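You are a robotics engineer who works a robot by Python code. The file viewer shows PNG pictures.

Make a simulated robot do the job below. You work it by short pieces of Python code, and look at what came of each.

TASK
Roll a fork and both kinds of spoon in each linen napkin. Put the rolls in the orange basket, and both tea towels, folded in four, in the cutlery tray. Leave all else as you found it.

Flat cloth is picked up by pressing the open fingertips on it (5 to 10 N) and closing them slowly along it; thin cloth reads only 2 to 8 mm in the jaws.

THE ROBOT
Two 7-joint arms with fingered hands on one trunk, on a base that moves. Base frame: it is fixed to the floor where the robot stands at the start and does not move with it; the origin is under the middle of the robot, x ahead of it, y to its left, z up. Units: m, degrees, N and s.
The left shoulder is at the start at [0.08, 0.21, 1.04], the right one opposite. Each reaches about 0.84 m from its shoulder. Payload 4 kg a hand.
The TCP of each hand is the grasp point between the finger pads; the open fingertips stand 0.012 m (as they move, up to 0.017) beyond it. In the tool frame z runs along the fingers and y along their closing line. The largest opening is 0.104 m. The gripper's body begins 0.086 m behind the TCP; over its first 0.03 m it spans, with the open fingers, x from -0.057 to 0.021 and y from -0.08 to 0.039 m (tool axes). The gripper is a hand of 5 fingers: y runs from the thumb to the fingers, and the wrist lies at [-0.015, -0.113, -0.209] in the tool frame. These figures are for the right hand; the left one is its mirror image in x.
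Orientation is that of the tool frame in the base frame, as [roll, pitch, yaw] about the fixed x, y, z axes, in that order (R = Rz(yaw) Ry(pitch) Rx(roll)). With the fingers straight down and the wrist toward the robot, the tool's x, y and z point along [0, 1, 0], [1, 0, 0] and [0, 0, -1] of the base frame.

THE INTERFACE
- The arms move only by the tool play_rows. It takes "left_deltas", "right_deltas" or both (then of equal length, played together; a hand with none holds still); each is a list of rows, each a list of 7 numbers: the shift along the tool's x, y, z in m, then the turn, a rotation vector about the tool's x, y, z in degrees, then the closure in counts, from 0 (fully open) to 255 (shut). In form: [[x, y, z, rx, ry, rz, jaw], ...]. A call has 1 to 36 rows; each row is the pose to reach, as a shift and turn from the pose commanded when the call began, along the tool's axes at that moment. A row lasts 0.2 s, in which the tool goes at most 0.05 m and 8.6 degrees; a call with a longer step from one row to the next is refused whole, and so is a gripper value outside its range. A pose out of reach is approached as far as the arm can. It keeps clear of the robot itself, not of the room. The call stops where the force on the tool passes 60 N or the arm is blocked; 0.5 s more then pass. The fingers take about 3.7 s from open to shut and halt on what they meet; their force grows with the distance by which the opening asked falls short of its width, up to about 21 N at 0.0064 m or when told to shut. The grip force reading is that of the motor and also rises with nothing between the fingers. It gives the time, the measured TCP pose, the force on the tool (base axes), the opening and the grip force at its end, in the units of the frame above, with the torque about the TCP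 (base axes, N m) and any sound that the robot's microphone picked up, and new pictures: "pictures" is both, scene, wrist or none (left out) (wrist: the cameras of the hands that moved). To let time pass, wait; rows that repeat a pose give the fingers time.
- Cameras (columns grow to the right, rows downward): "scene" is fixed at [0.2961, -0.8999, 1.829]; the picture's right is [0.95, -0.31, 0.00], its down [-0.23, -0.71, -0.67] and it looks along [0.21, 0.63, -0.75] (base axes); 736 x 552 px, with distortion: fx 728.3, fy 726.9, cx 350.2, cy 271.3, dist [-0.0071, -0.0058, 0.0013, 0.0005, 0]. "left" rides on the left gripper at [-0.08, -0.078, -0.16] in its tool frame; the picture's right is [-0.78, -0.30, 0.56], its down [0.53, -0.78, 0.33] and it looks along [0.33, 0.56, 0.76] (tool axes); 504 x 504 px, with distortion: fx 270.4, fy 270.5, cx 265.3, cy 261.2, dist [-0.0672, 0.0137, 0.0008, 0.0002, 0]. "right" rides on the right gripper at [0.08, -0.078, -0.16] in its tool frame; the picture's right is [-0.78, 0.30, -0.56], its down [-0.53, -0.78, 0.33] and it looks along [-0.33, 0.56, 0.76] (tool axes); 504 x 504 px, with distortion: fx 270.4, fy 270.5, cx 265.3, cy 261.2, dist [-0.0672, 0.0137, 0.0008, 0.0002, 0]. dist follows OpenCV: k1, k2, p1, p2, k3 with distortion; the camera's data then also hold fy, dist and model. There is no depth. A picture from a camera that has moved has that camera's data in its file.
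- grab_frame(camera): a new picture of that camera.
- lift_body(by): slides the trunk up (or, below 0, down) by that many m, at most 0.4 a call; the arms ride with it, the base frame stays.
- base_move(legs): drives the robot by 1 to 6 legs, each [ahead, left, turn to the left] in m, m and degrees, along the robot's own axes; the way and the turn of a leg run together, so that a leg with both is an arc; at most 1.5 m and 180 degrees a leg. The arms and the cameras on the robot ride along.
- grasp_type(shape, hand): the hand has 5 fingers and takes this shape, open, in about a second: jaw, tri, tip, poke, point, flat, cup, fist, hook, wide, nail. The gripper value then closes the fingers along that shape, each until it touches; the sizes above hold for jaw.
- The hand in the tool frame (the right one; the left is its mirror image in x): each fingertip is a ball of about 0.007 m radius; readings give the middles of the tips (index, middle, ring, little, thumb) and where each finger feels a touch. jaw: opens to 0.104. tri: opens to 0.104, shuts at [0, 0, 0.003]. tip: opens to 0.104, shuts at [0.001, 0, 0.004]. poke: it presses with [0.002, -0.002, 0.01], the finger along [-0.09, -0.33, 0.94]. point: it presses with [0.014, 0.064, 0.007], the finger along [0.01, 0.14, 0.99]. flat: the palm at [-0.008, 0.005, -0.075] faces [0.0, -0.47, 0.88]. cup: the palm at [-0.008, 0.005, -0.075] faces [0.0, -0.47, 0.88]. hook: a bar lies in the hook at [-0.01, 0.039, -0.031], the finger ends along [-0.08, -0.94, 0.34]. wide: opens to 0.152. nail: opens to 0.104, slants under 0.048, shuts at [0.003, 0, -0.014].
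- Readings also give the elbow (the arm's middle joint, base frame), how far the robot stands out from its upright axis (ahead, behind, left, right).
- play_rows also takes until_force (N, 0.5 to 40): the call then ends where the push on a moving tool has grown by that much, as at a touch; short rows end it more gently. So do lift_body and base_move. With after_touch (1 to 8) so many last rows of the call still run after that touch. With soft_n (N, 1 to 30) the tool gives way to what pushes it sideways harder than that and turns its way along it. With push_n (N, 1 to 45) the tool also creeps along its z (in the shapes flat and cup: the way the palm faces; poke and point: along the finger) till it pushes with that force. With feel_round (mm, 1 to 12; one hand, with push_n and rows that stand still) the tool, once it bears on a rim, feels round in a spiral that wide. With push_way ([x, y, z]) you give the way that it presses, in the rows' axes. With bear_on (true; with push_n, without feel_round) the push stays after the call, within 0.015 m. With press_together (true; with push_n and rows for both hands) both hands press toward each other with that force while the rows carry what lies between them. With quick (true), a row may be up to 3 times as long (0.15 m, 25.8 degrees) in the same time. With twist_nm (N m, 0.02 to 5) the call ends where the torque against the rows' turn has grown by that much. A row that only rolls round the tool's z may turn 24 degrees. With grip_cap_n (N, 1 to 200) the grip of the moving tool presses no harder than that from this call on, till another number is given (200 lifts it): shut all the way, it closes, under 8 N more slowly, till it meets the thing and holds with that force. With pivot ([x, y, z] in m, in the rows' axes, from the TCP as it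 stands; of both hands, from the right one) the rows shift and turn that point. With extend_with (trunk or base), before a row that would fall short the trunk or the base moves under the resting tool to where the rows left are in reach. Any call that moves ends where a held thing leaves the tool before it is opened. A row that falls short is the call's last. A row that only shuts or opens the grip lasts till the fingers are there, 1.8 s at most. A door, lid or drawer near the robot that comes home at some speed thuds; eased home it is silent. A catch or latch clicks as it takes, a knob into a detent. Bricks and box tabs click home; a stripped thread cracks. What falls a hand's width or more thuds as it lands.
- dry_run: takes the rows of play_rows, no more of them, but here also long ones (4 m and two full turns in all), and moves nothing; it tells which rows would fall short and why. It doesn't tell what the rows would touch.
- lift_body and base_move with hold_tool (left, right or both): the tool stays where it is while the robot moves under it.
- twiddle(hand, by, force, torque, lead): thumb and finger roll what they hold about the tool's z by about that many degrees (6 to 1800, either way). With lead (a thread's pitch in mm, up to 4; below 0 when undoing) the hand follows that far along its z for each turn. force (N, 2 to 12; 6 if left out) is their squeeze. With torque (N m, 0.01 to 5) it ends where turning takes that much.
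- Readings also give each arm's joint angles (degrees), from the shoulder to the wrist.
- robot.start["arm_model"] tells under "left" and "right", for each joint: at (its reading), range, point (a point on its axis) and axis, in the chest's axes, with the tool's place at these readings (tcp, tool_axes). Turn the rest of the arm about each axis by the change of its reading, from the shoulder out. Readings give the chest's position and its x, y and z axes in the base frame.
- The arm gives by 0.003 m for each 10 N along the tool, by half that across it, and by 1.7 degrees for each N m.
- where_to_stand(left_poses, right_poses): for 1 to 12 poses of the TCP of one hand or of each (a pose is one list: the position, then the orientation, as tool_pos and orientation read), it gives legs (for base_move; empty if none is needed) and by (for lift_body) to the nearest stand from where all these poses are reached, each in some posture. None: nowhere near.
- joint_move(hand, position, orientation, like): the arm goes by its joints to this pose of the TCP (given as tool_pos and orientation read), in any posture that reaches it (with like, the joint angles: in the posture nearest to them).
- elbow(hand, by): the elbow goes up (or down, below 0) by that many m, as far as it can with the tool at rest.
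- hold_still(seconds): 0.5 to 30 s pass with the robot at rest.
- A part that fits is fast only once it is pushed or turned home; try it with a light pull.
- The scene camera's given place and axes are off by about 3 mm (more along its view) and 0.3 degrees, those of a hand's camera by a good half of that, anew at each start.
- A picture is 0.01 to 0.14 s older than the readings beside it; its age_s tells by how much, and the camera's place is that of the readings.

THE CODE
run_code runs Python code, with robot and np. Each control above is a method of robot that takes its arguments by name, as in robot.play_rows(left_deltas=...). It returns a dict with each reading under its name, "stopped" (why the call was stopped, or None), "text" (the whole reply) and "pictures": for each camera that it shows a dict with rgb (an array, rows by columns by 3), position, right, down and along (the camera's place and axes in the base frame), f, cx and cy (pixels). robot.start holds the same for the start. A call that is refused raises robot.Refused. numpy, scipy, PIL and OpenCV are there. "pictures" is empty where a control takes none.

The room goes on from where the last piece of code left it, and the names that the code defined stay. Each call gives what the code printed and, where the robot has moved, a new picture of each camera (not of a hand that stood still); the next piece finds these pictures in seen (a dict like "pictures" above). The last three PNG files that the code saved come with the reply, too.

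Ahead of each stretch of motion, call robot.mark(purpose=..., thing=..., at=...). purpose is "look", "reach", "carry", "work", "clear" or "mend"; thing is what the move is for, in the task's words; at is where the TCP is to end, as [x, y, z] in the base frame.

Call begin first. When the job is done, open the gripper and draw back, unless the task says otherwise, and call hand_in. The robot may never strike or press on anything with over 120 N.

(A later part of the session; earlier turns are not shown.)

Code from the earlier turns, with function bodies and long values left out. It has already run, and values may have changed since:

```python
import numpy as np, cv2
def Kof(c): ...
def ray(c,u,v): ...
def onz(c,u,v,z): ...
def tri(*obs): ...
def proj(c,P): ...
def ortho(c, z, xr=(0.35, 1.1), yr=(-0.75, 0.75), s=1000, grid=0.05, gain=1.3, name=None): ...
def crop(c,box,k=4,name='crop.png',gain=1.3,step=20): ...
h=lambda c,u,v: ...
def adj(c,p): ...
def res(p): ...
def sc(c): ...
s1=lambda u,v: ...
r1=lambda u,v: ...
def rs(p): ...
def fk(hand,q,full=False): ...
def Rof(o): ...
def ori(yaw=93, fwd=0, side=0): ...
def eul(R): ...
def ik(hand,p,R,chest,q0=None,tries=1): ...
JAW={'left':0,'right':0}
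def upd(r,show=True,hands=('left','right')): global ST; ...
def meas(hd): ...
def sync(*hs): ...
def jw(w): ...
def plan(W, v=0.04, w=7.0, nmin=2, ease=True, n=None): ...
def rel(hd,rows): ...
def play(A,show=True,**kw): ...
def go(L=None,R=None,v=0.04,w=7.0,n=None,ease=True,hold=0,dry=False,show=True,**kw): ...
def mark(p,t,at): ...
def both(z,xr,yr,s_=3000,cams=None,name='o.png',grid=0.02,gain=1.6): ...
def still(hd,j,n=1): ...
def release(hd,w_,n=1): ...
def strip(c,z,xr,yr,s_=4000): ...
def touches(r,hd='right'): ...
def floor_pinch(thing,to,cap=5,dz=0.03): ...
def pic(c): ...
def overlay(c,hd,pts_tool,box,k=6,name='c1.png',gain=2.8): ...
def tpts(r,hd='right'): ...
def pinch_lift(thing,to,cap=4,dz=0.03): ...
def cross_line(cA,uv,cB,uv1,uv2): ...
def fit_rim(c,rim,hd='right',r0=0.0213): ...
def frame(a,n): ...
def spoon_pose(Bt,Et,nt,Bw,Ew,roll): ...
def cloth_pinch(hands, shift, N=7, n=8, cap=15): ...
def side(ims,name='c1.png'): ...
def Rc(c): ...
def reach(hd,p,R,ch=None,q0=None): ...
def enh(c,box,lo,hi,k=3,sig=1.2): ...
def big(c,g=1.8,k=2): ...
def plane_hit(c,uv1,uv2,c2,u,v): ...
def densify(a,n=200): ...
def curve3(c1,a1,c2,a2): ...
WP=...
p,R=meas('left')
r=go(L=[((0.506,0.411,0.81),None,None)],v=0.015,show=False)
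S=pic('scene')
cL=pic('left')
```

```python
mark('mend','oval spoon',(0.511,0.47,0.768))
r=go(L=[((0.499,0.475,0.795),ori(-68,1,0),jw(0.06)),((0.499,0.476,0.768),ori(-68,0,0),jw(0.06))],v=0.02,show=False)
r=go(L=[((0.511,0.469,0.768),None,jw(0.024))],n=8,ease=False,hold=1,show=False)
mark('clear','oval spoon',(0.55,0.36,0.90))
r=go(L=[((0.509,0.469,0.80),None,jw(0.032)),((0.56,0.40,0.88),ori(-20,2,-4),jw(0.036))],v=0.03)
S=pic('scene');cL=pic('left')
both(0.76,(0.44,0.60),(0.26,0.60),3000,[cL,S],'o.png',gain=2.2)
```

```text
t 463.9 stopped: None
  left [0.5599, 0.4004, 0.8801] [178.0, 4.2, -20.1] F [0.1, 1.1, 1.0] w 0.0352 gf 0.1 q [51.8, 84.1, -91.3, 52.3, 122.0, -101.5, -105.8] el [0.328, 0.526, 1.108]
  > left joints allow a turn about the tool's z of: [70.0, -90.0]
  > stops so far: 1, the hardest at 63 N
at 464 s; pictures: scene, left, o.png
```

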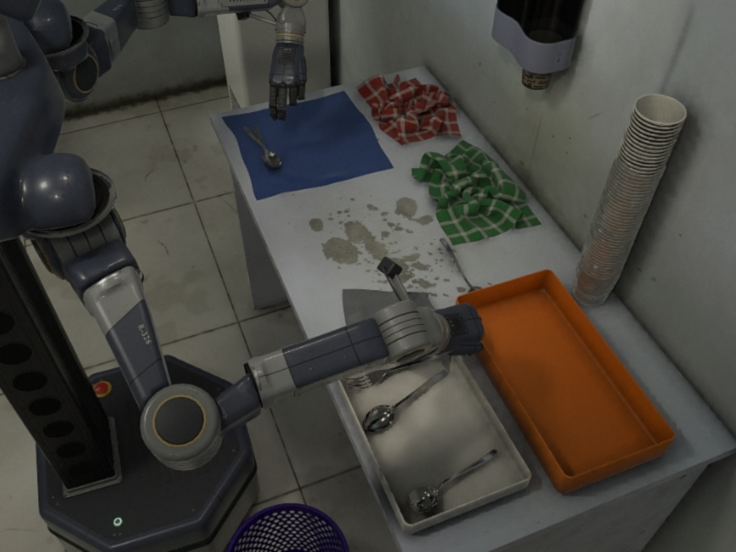

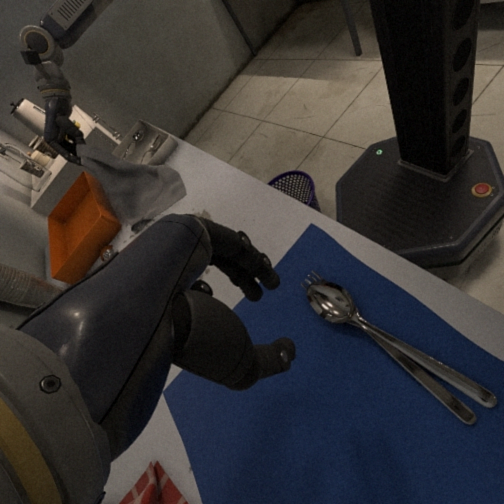

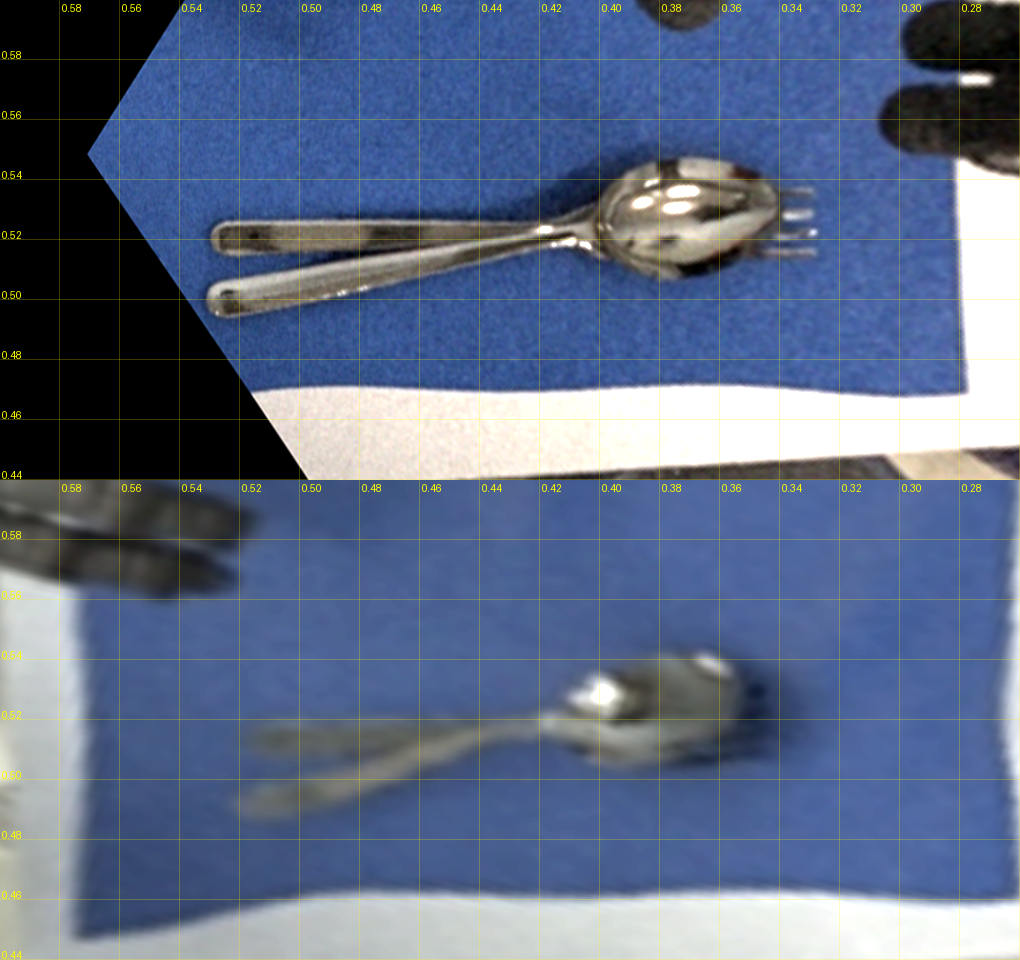

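```python
sync()
mark('mend','grey napkin',(0.60,0.02,1.16))
r=go(R=[((0.63,-0.18,1.04),ori(92,8,20),255),((0.60,0.0,1.16),ori(92,20,20),255)],
     L=[((0.56,0.36,0.90),ori(35,2,-15),jw(0.04)),((0.55,0.27,0.90),ori(85,5,-40),jw(0.05))],v=0.035,grip_cap_n=21)
S=pic('scene');cL=pic('left');cR=pic('right')
crop(S,(260,40,440,290),4,'c0.png',gain=2.0,step=10)
```

```text
t 468.6 stopped: None
  left [0.5502, 0.2699, 0.8994] [173.3, 39.9, 80.6] F [-0.2, 0.7, 0.1] w 0.0486 gf 0.0 q [80.5, 85.9, -109.3, 106.2, 117.6, -21.5, 6.4] el [0.19, 0.578, 1.126]
  right [0.5982, -0.0005, 1.1593] [158.6, -18.3, 99.0] F [0.7, 0.1, -1.6] w 0.0033 gf 21.2 q [44.1, 99.6, -59.0, 109.6, 65.1, -74.6, 69.9] el [0.362, -0.36, 1.18]
  > left joints allow a turn about the tool's z of: [170.0, -10.0]
  > right joints allow a turn about the tool's z of: [10.0, -160.0]
  > stops so far: 1, the hardest at 63 N
at 469 s; pictures: scene, right, left, c0.png
```

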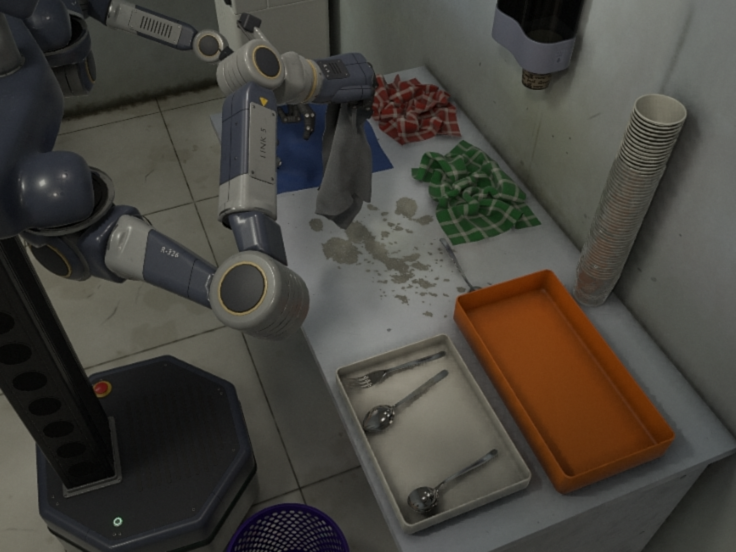

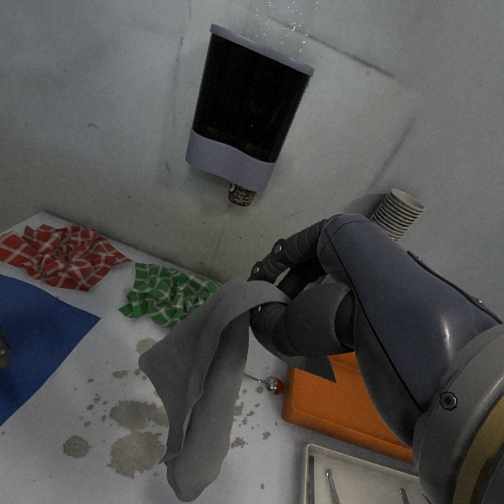

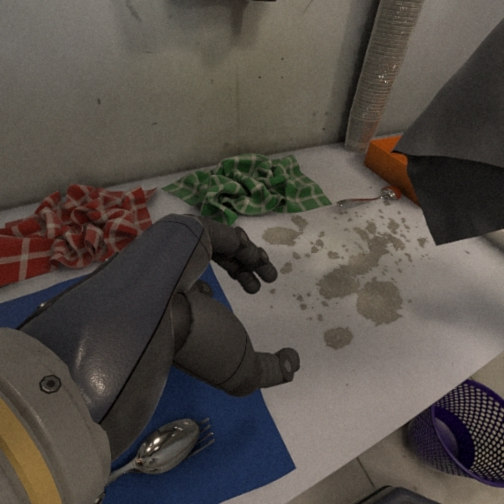

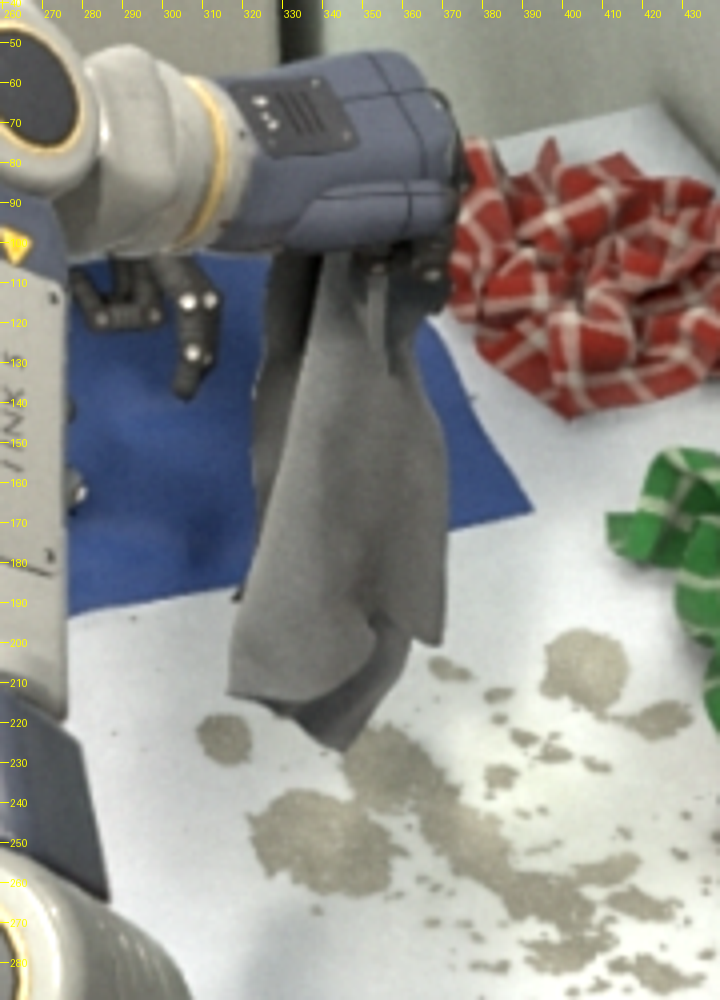

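```python
g=meas('right')[0]
for nm,ob in dict(low=((S,345,227),(cL,436,245)),far=((S,369,200),(cL,394,152),(cR,139,360)),near=((S,318,189),(cR,163,458)),held=((S,357,133),(cR,335,381))).items():
    t=tri(*ob);print(nm,t,np.linalg.norm(t[0]-g).round(3))
side([crop(cR,(120,250,360,504),4,None,gain=2.0),crop(cL,(370,20,504,270),4,None,gain=2.6)],'c1.png')
```

```text
low (array([0.588 , 0.0328, 0.8521]), [0.0004, 0.0004]) 0.309
far (array([0.6516, 0.0811, 0.9149]), [0.0396, 0.0265, 0.0294]) 0.263
near (array([0.5388, 0.0211, 0.974 ]), [0.0027, 0.0027]) 0.196
held (array([ 0.5772, -0.0669,  1.149 ]), [0.0008, 0.0008]) 0.07
at 469 s; pictures: c1.png
```

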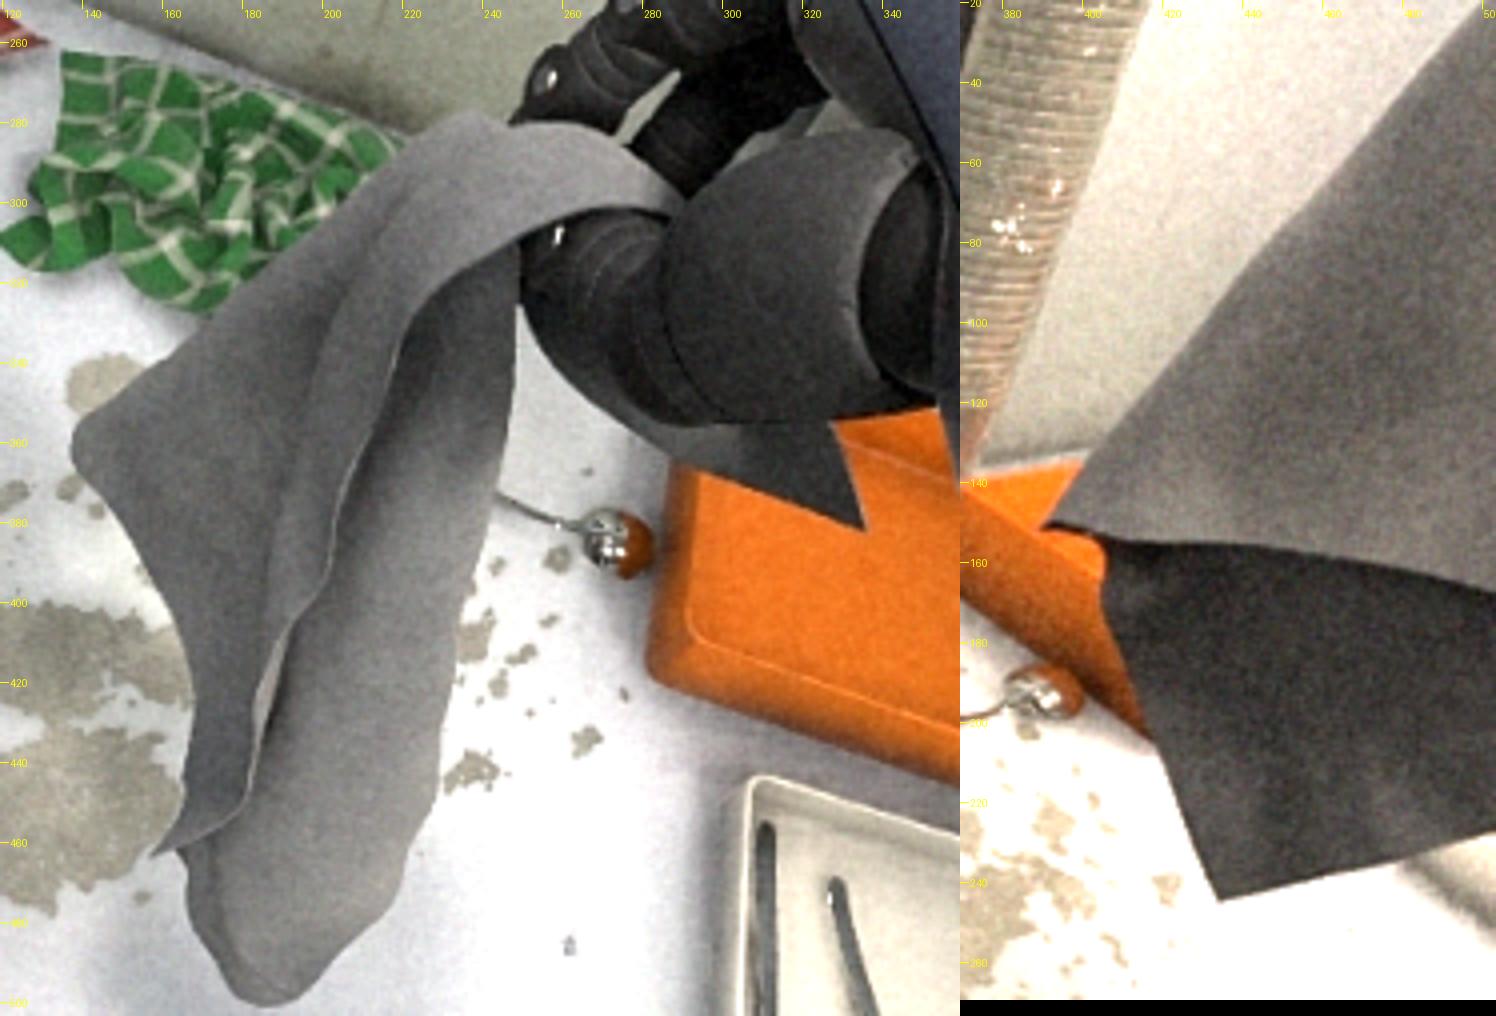

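```python
print(tri((S,361,200),(cL,405,165)),tri((S,330,217),(cL,504,228)))
mark('mend','grey napkin',(0.588,0.03,0.87))
r=go(L=[((0.58,0.13,0.875),ori(90,0,-66),jw(0.07)),((0.587,0.075,0.872),ori(90,0,-70),jw(0.07))],v=0.035)
S=pic('scene');cL=pic('left')
side([crop(S,(290,150,400,260),7,None,gain=2.0,step=10),crop(cL,(200,180,400,400),4,None,gain=2.6)],'c1.png')
```

```text
(array([0.6412, 0.0525, 0.9112]), [0.0213, 0.0213]) (array([0.5517, 0.0128, 0.9065]), [0.0024, 0.0024])
t 470.7 stopped: None
  left [0.5877, 0.0741, 0.8723] [179.7, 70.2, 89.5] F [-1.0, 2.1, -0.9] w 0.07 gf 0.1 q [56.0, 59.3, -109.5, 94.7, 121.5, -3.4, 11.9] el [0.289, 0.507, 0.993]
  > left joints allow a turn about the tool's z of: [160.0, -180.0]
  > stops so far: 1, the hardest at 63 N
at 471 s; pictures: scene, left, c1.png
```

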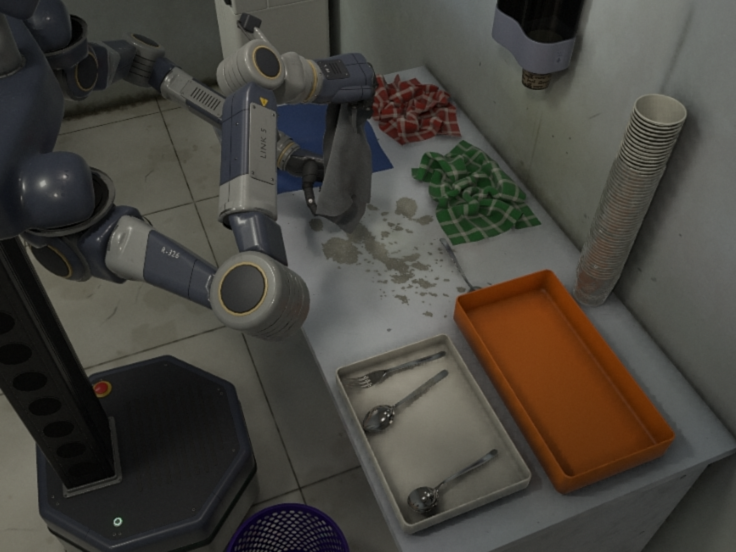

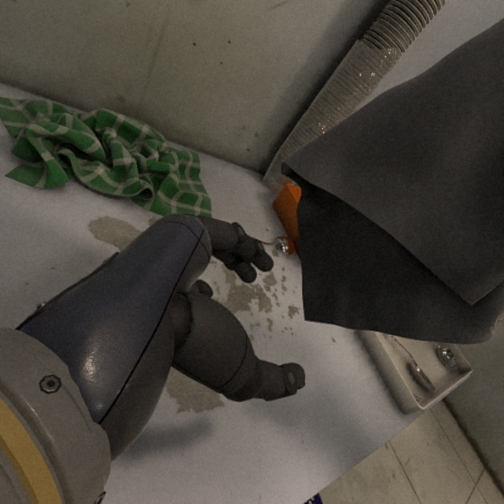

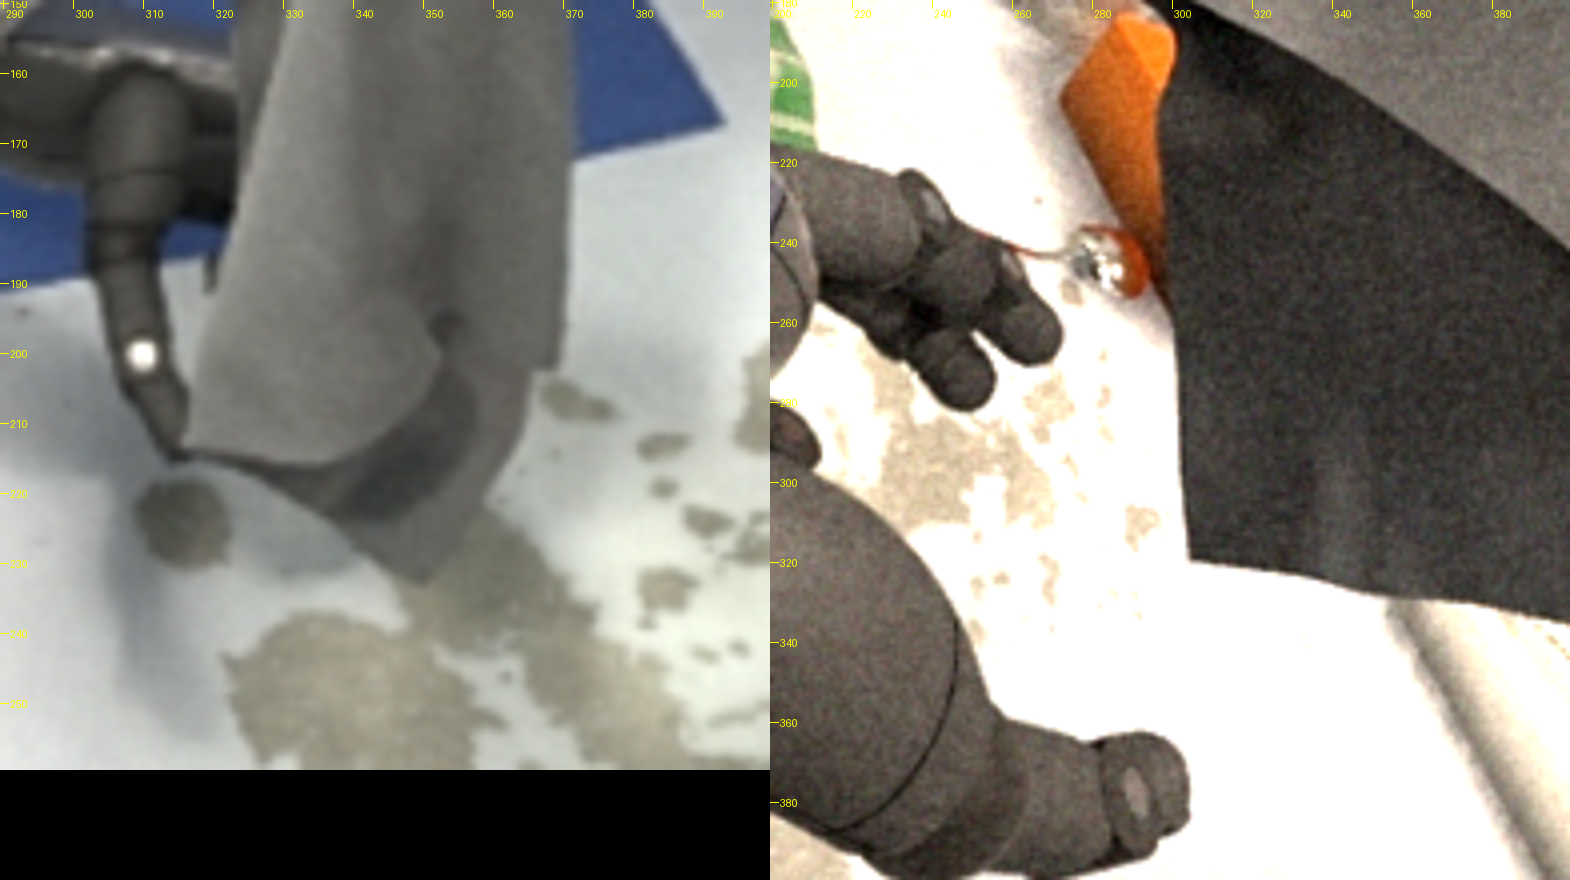

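```python
t=tri((S,350.5,233),(cL,304,320));print(t)
print(plane_hit(cL,(304,320),(299,230),S,358,221),plane_hit(cL,(304,320),(400,335),S,338,224))
```

```text
(array([0.594 , 0.017 , 0.8494]), [0.0002, 0.0002])
[0.6118 0.0256 0.8677] [0.5692 0.0145 0.8834]
at 471 s; pictures: none, as the robot has not moved
```

```python
r=go(L=[((0.596,0.021,0.870),ori(95,0,-70),jw(0.056))],v=0.02,show=False)
r=go(L=[(None,None,255)],n=10,ease=False,hold=3,grip_cap_n=15)
cL=pic('left');crop(cL,(200,180,400,400),4,'c1.png',gain=2.8)
```

```text
t 478.3 stopped: None
  left [0.5963, 0.0206, 0.8702] [180.0, 69.8, 94.9] F [-1.3, 0.7, -0.3] w 0.0 gf 14.2 q [39.2, 69.6, -118.0, 95.0, 134.9, 20.4, 14.4] el [0.368, 0.473, 1.044]
  > left_mean force: [-1.34, 0.65, -0.31]
  > right_mean force: [0.77, 0.3, -1.63]
  > left joints allow a turn about the tool's z of: [0.0, -20.0]
  > stops so far: 1, the hardest at 63 N
at 478 s; pictures: scene, left, c1.png
```

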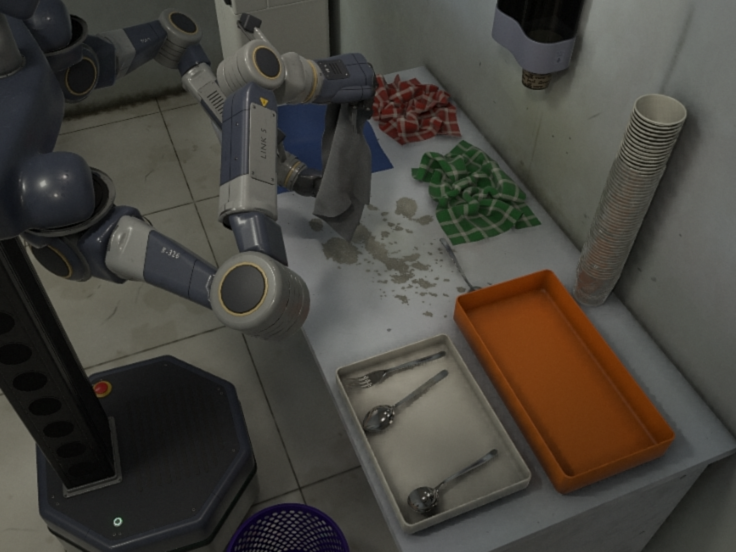

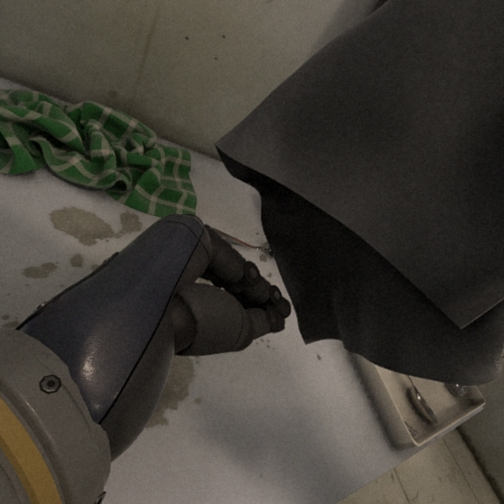

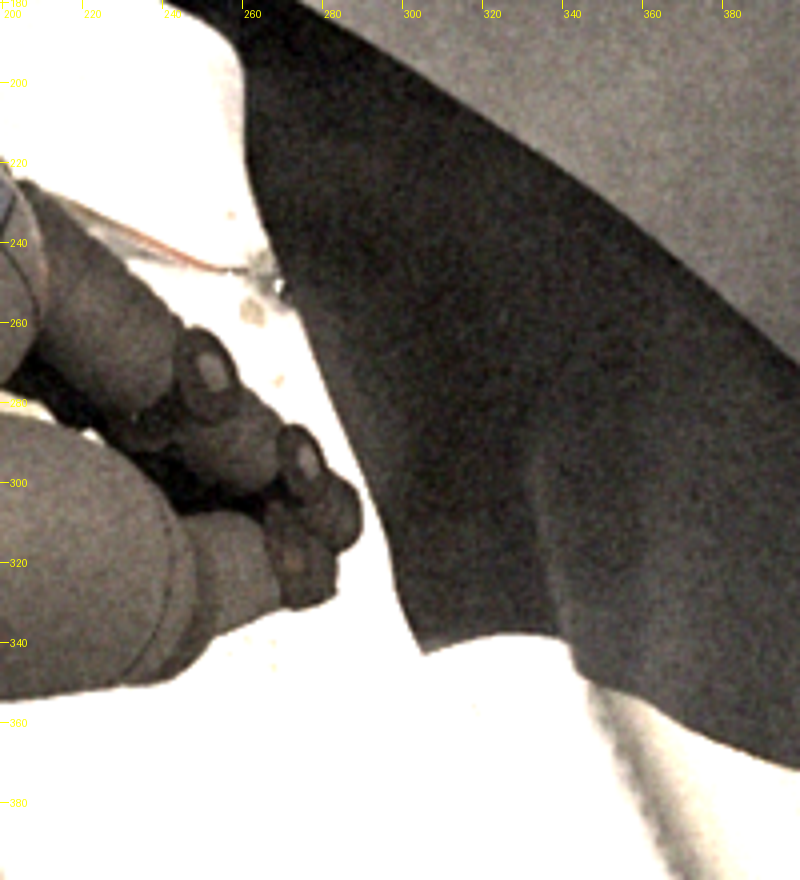

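```python
mark('mend','grey napkin',(0.60,-0.03,0.93))
r=go(L=[((0.585,0.10,0.875),ori(88,0,-66),jw(0.02)),((0.56,0.28,0.90),ori(88,4,-30),jw(0.038)),((0.57,0.30,0.88),ori(90,2,-10),jw(0.038))],
     R=[((0.60,0.01,1.15),None,255),((0.60,0.09,1.09),ori(92,14,18),255),((0.60,0.12,1.055),ori(92,12,16),255)],v=0.035)
r=go(R=[((0.60,0.05,0.99),ori(92,8,18),255),((0.60,-0.05,0.92),ori(92,5,20),255)],v=0.025)
S=pic('scene');cL=pic('left');cR=pic('right')
both(0.755,(0.46,0.74),(-0.08,0.26),2400,[cL,cR],'o.png',gain=2.0)
```

```text
t 482.7 stopped: None
  left [0.5703, 0.2997, 0.88] [177.7, 10.2, 89.7] F [-0.5, -0.3, 1.9] w 0.0376 gf 0.1 q [67.1, 96.7, -109.0, 112.2, 56.1, -38.6, 67.6] el [0.257, 0.561, 1.183]
  right [0.5984, 0.1199, 1.0532] [167.0, -15.6, 95.8] F [0.8, -1.3, 0.1] w 0.0033 gf 20.7 q [18.9, 97.1, -78.4, 101.9, 52.1, -78.0, 87.1] el [0.436, -0.256, 1.174]
  > left joints allow a turn about the tool's z of: [10.0, -130.0]
  > right joints allow a turn about the tool's z of: [120.0, -210.0]
  > stops so far: 1, the hardest at 63 N
t 485.8 stopped: None
  right [0.5988, -0.0512, 0.9196] [174.6, -19.5, 93.6] F [-0.2, -0.5, -1.2] w 0.0033 gf 21.2 q [55.6, 79.4, -91.4, 110.1, 52.3, -53.9, 67.1] el [0.311, -0.395, 1.086]
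  > right joints allow a turn about the tool's z of: [130.0, -20.0]
  > stops so far: 1, the hardest at 63 N
at 486 s; pictures: scene, right, left, o.png
```

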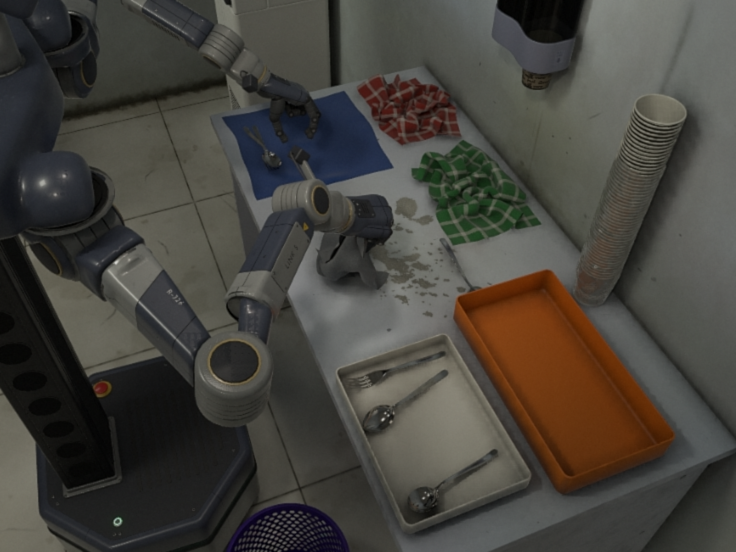

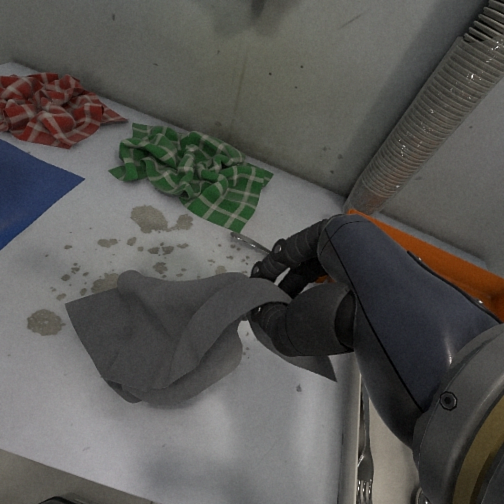

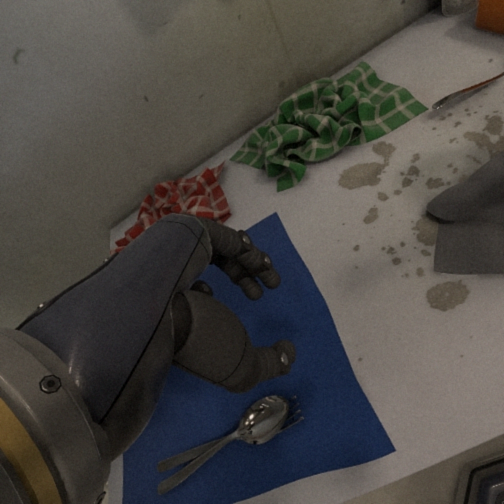

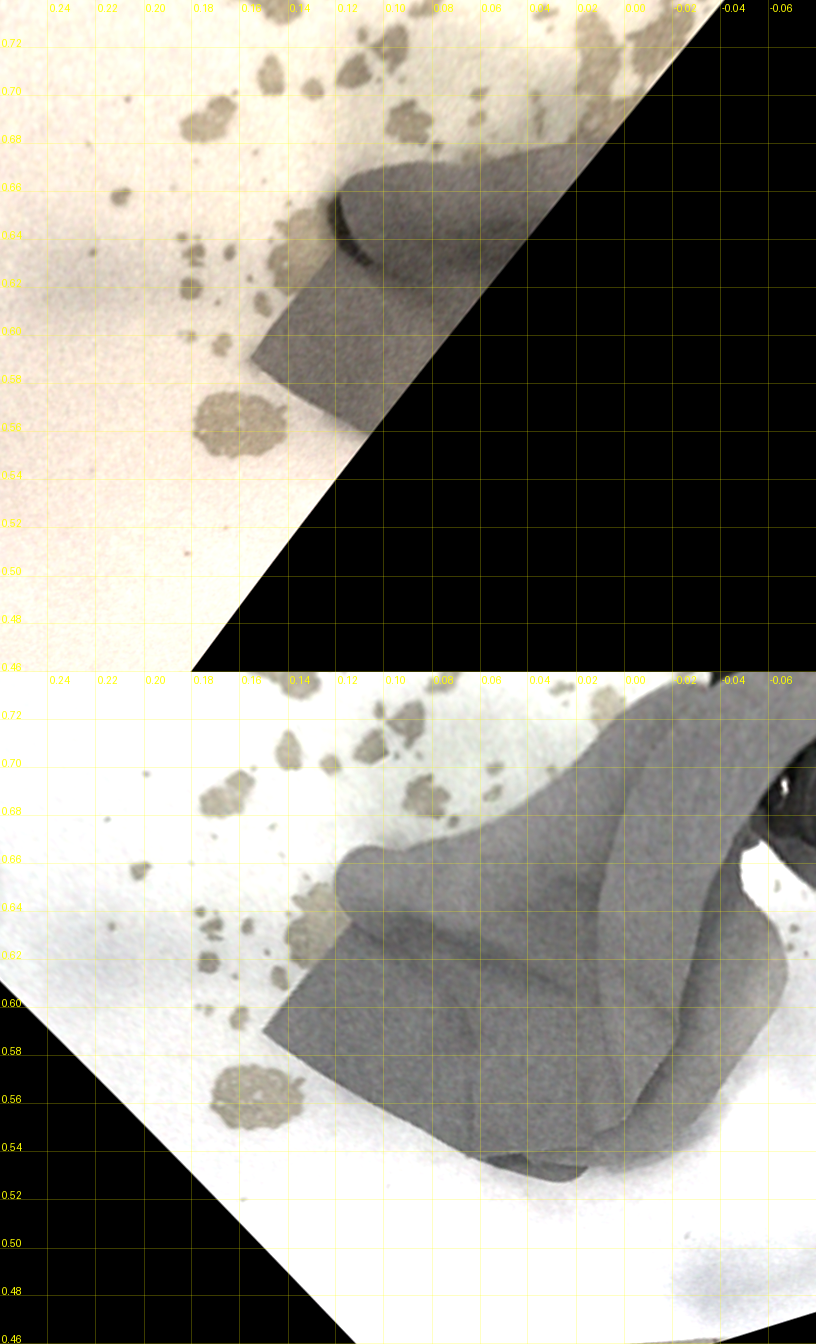

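```python
sync()
mark('mend','grey napkin',(0.596,0.115,0.764))
r=go(L=[((0.592,0.15,0.81),ori(97,1.5,-3),jw(0.036)),((0.596,0.115,0.766),ori(98,1.5,-1),jw(0.036))],v=0.035,show=False)
r=cloth_pinch(('left',),(0,0,0),N=8,n=10,cap=16)
```

```text
t 489.6 stopped: None
  left [0.5961, 0.1151, 0.7627] [178.4, 1.1, 97.9] F [-1.5, 0.3, 5.8] w 0.0374 gf 0.0 q [20.0, 75.2, -112.0, 91.0, 32.3, -69.6, 100.3] el [0.427, 0.397, 1.072]
  > left_mean force: [-0.48, -0.13, 3.67]
  > right_mean force: [-0.15, 0.13, -0.92]
  > left joints allow a turn about the tool's z of: [60.0, -130.0]
  > stops so far: 1, the hardest at 63 N
t 493.1 stopped: stopped in row 10 (left hand): the held thing left the tool; the commanded pose is now the measured one
  left [0.5974, 0.1154, 0.7622] [178.5, 1.0, 98.1] F [0.6, 1.0, 4.3] w 0.0 gf 0.0 q [20.0, 75.0, -111.8, 90.7, 32.3, -69.7, 100.1] el [0.427, 0.397, 1.07]
  > left_mean force: [-0.21, -0.14, 7.22]
  > right_mean force: [-0.22, 0.08, -1.15]
  > left joints allow a turn about the tool's z of: [60.0, -130.0]
  > stops so far: 1, the hardest at 63 N
  > stopped in row 10 (left hand): the held thing left the tool; the commanded pose is now the measured one
left [[-0.0091, 0.0066, 0.0035], [0.0083, 0.0047, 0.0041], [0.0255, -0.0076, -0.0547], [0.0351, -0.0074, -0.0626], [-0.0006, -0.0028, 0.0035]]
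at 493 s; pictures: scene, left
```

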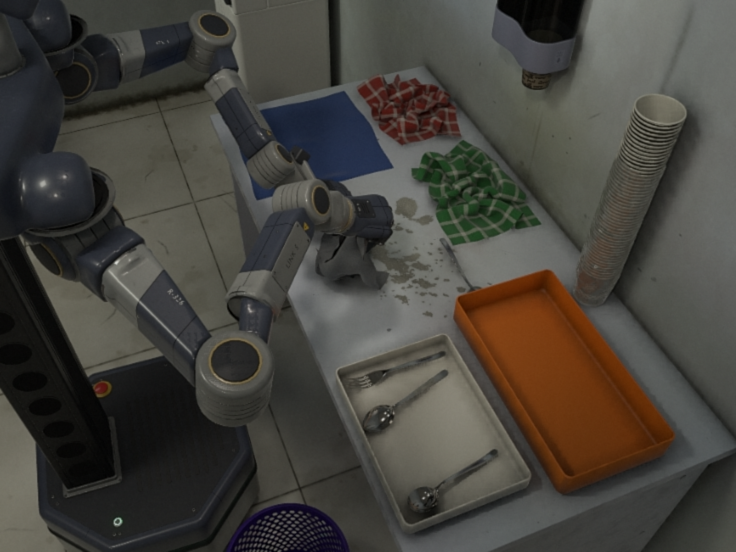

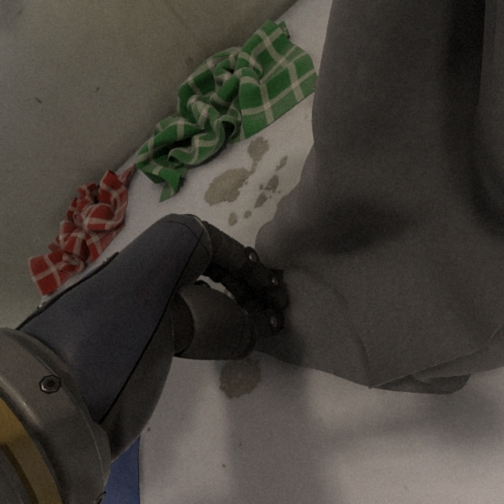

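```python
cL1=pic('left');cR1=pic('right')
both(0.752,(0.50,0.70),(0.0,0.20),3000,[cR,cR1,cL1],'o.png',gain=2.2)
```

```text
at 493 s; pictures: o.png
```

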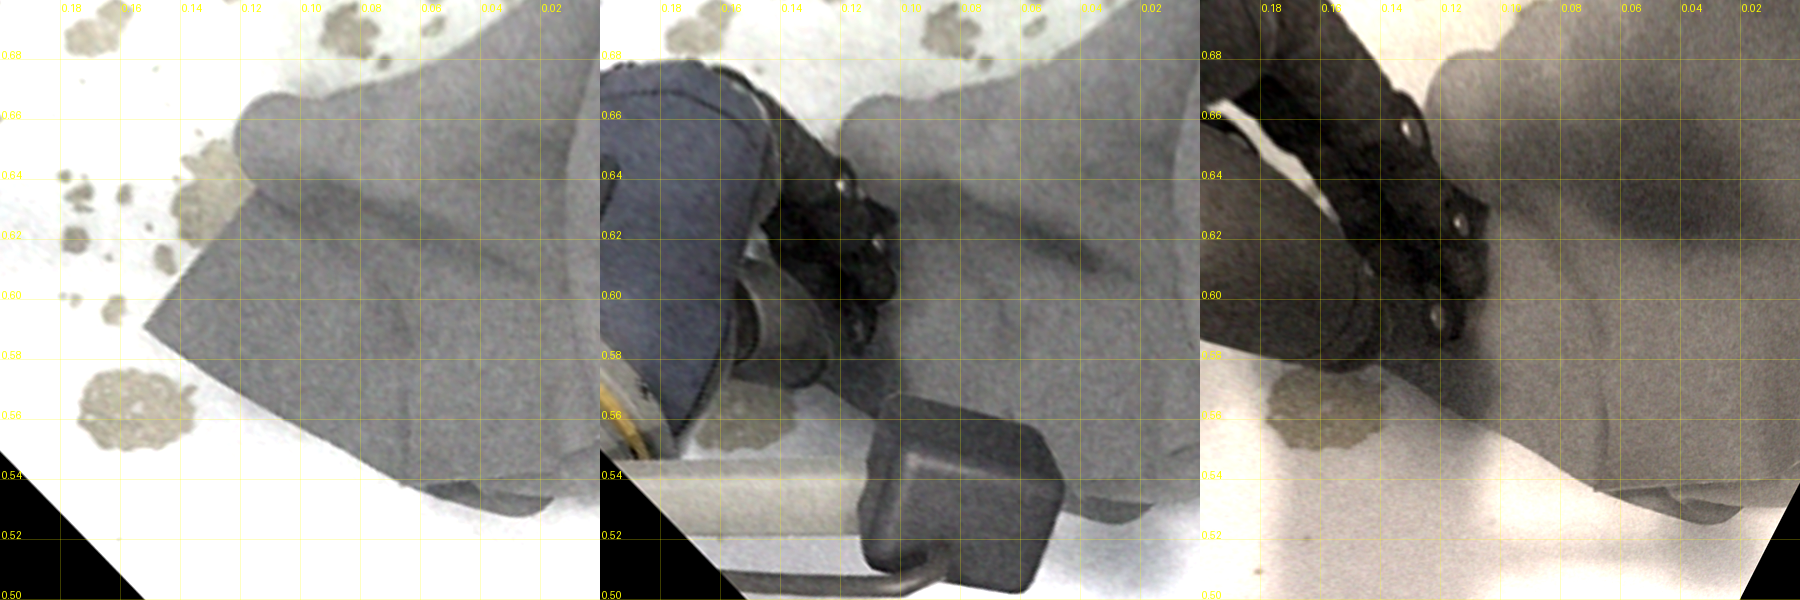

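```python
sync('left');JAW['left']=255
mark('mend','grey napkin',(0.607,0.11,0.764))
r=go(L=[((0.60,0.115,0.785),ori(85,1.5,-1),jw(0.025)),((0.607,0.110,0.782),ori(52,1.5,0),jw(0.046))],v=0.02,show=False);sync('left')
r=go(L=[((0.607,0.110,0.765),ori(52,1.5,0),jw(0.046))],v=0.012,show=False)
r=cloth_pinch(('left',),(0,0,0),N=10,n=12,cap=18)
```

```text
t 498.3 stopped: None
  left [0.6069, 0.1087, 0.7625] [178.6, 0.1, 52.0] F [-0.7, 1.4, 10.5] w 0.0462 gf 0.1 q [25.9, 87.4, -123.2, 87.2, 51.9, -25.4, 53.6] el [0.422, 0.426, 1.134]
  > left_mean force: [-0.33, 1.1, 7.38]
  > left_touch: [-, -, -, -, [-0.0028, -0.0351, 0.012]]
  > right_mean force: [-0.31, -0.51, -1.5]
  > left joints allow a turn about the tool's z of: [10.0, -180.0]
  > stops so far: 1, the hardest at 63 N
t 503.1 stopped: None
  left [0.6075, 0.1083, 0.7609] [178.0, 0.2, 52.0] F [-0.7, 0.2, 11.6] w 0.0062 gf 18.0 q [26.4, 86.4, -122.7, 87.1, 50.5, -25.2, 53.8] el [0.42, 0.428, 1.129]
  > left_mean force: [0.9, 0.31, 9.5]
  > right_mean force: [-0.25, -0.32, -1.3]
  > left joints allow a turn about the tool's z of: [10.0, -180.0]
  > stops so far: 1, the hardest at 63 N
left [[-0.0082, 0.0092, 0.0027], [0.0099, 0.0058, 0.0017], [0.0255, -0.004, -0.0652], [0.0368, -0.0052, -0.0715], [-0.001, -0.0035, 0.001]]
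at 503 s; pictures: scene, left
```

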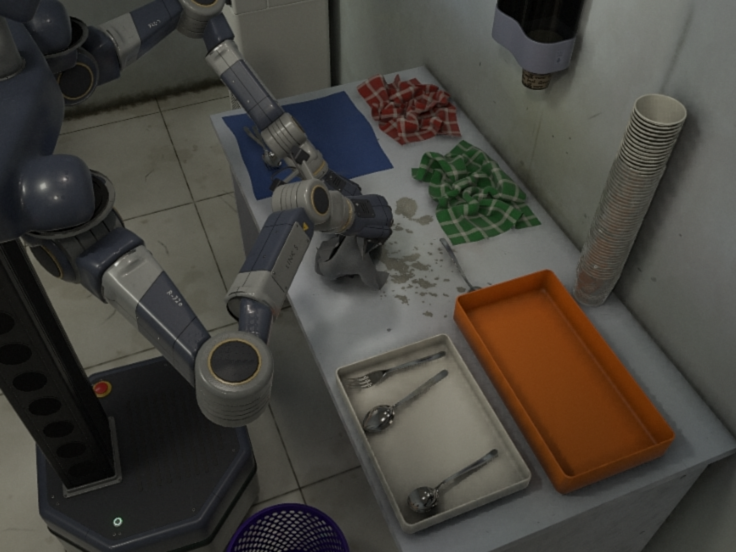

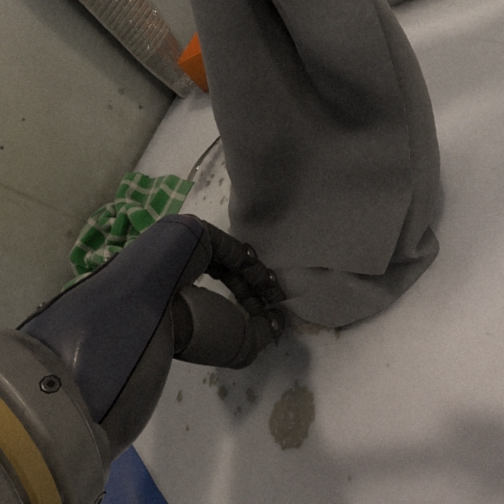

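```python
mark('mend','grey napkin',(0.60,0.2,1.08))
r=go(L=[((0.607,0.115,0.81),None,255)],v=0.015,show=False,ease=False);sync('left')
r=go(L=[((0.605,0.17,0.95),ori(75,6,-8),255),((0.60,0.195,1.08),ori(90,15,-12),255)],R=[((0.60,-0.055,1.0),ori(92,10,16),255),((0.60,-0.06,1.08),ori(92,15,14),255)],v=0.03,grip_cap_n=20)
S=pic('scene');cL=pic('left');cR=pic('right')
crop(S,(240,20,440,290),4,'c0.png',gain=2.0,step=10)
```

```text
t 508.2 stopped: None
  left [0.6011, 0.1954, 1.0799] [164.7, 11.6, 86.5] F [-0.8, 0.3, -0.8] w 0.0033 gf 19.4 q [45.9, 85.4, -60.3, 112.8, 56.1, -83.8, 60.7] el [0.354, 0.506, 1.103]
  right [0.6, -0.0594, 1.0793] [164.7, -13.6, 96.0] F [1.4, -0.7, -2.7] w 0.0009 gf 19.8 q [55.5, 98.8, -70.5, 112.9, 67.6, -65.8, 65.5] el [0.314, -0.396, 1.176]
  > left joints allow a turn about the tool's z of: [170.0, -80.0]
  > right joints allow a turn about the tool's z of: [0.0, -170.0]
  > stops so far: 1, the hardest at 63 N
at 508 s; pictures: scene, right, left, c0.png
```

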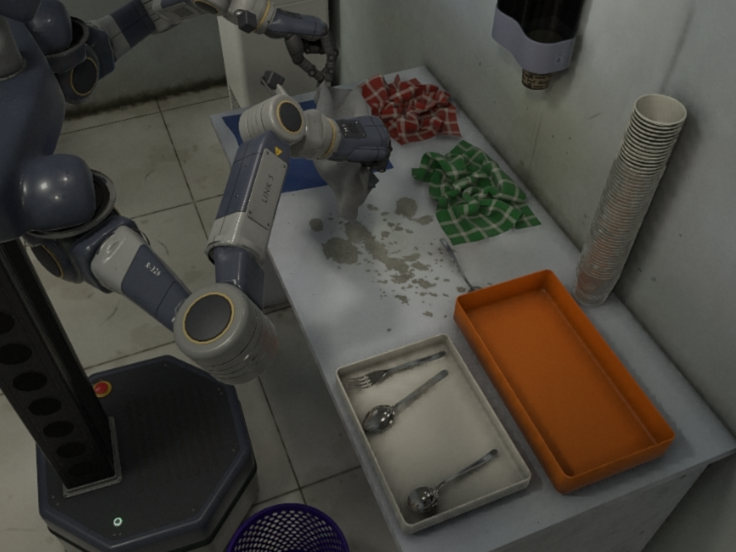

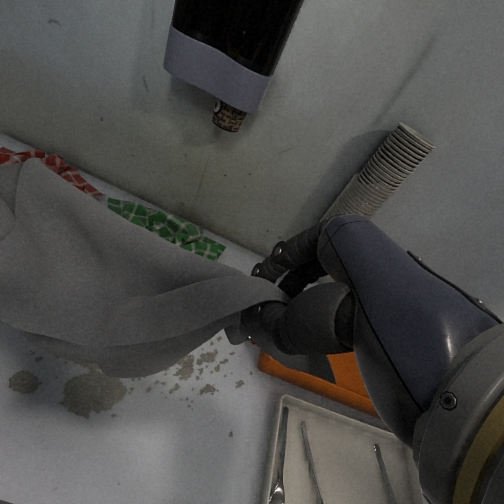

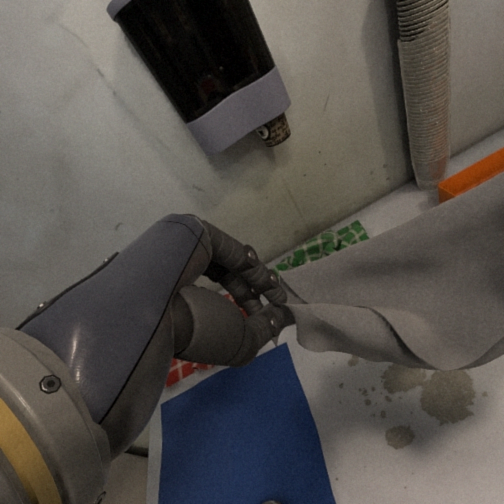

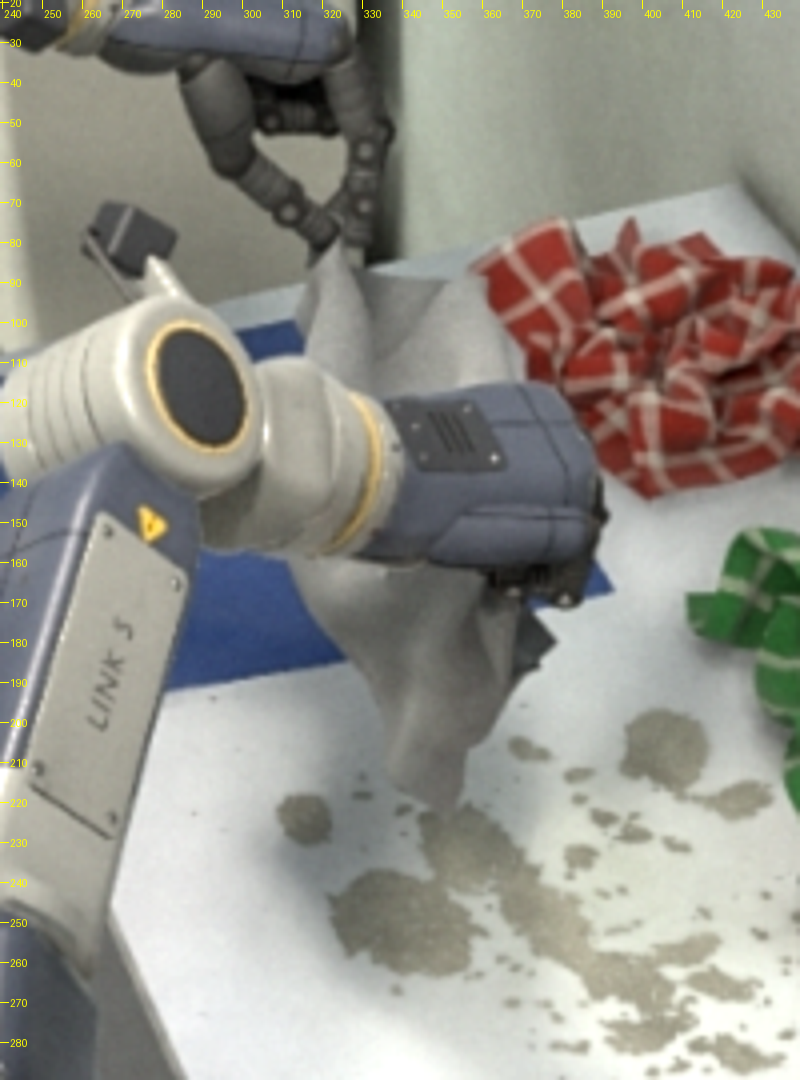

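```python
mark('mend','grey napkin',(0.60,-0.2,0.98))
play(still('right',jw(0.05),1),show=False)
r=go(L=[((0.60,0.19,1.10),None,255),((0.60,0.13,1.18),ori(90,22,-14),255)],R=[((0.60,-0.13,1.09),ori(92,10,25),jw(0.06)),((0.55,-0.20,1.0),ori(100,12,48),jw(0.046))],v=0.03,grip_cap_n=20)
S=pic('scene');cL=pic('left');cR=pic('right')
crop(S,(240,0,440,270),4,'c0.png',gain=2.0,step=10)
```

```text
t 512.2 stopped: None
  left [0.6006, 0.13, 1.1803] [157.5, 13.1, 84.5] F [1.2, 0.7, 1.1] w 0.0033 gf 20.1 q [33.4, 99.5, -53.5, 105.9, 57.7, -89.1, 67.8] el [0.399, 0.457, 1.174]
  right [0.55, -0.2, 0.9991] [162.5, -46.7, 112.7] F [1.0, -0.1, -0.2] w 0.0464 gf 0.1 q [83.9, 58.3, -65.4, 95.6, 108.7, -69.3, 1.6] el [0.169, -0.392, 0.972]
  > left joints allow a turn about the tool's z of: [150.0, -40.0]
  > right joints allow a turn about the tool's z of: [150.0, -100.0]
  > stops so far: 1, the hardest at 63 N
at 512 s; pictures: scene, right, left, c0.png
```

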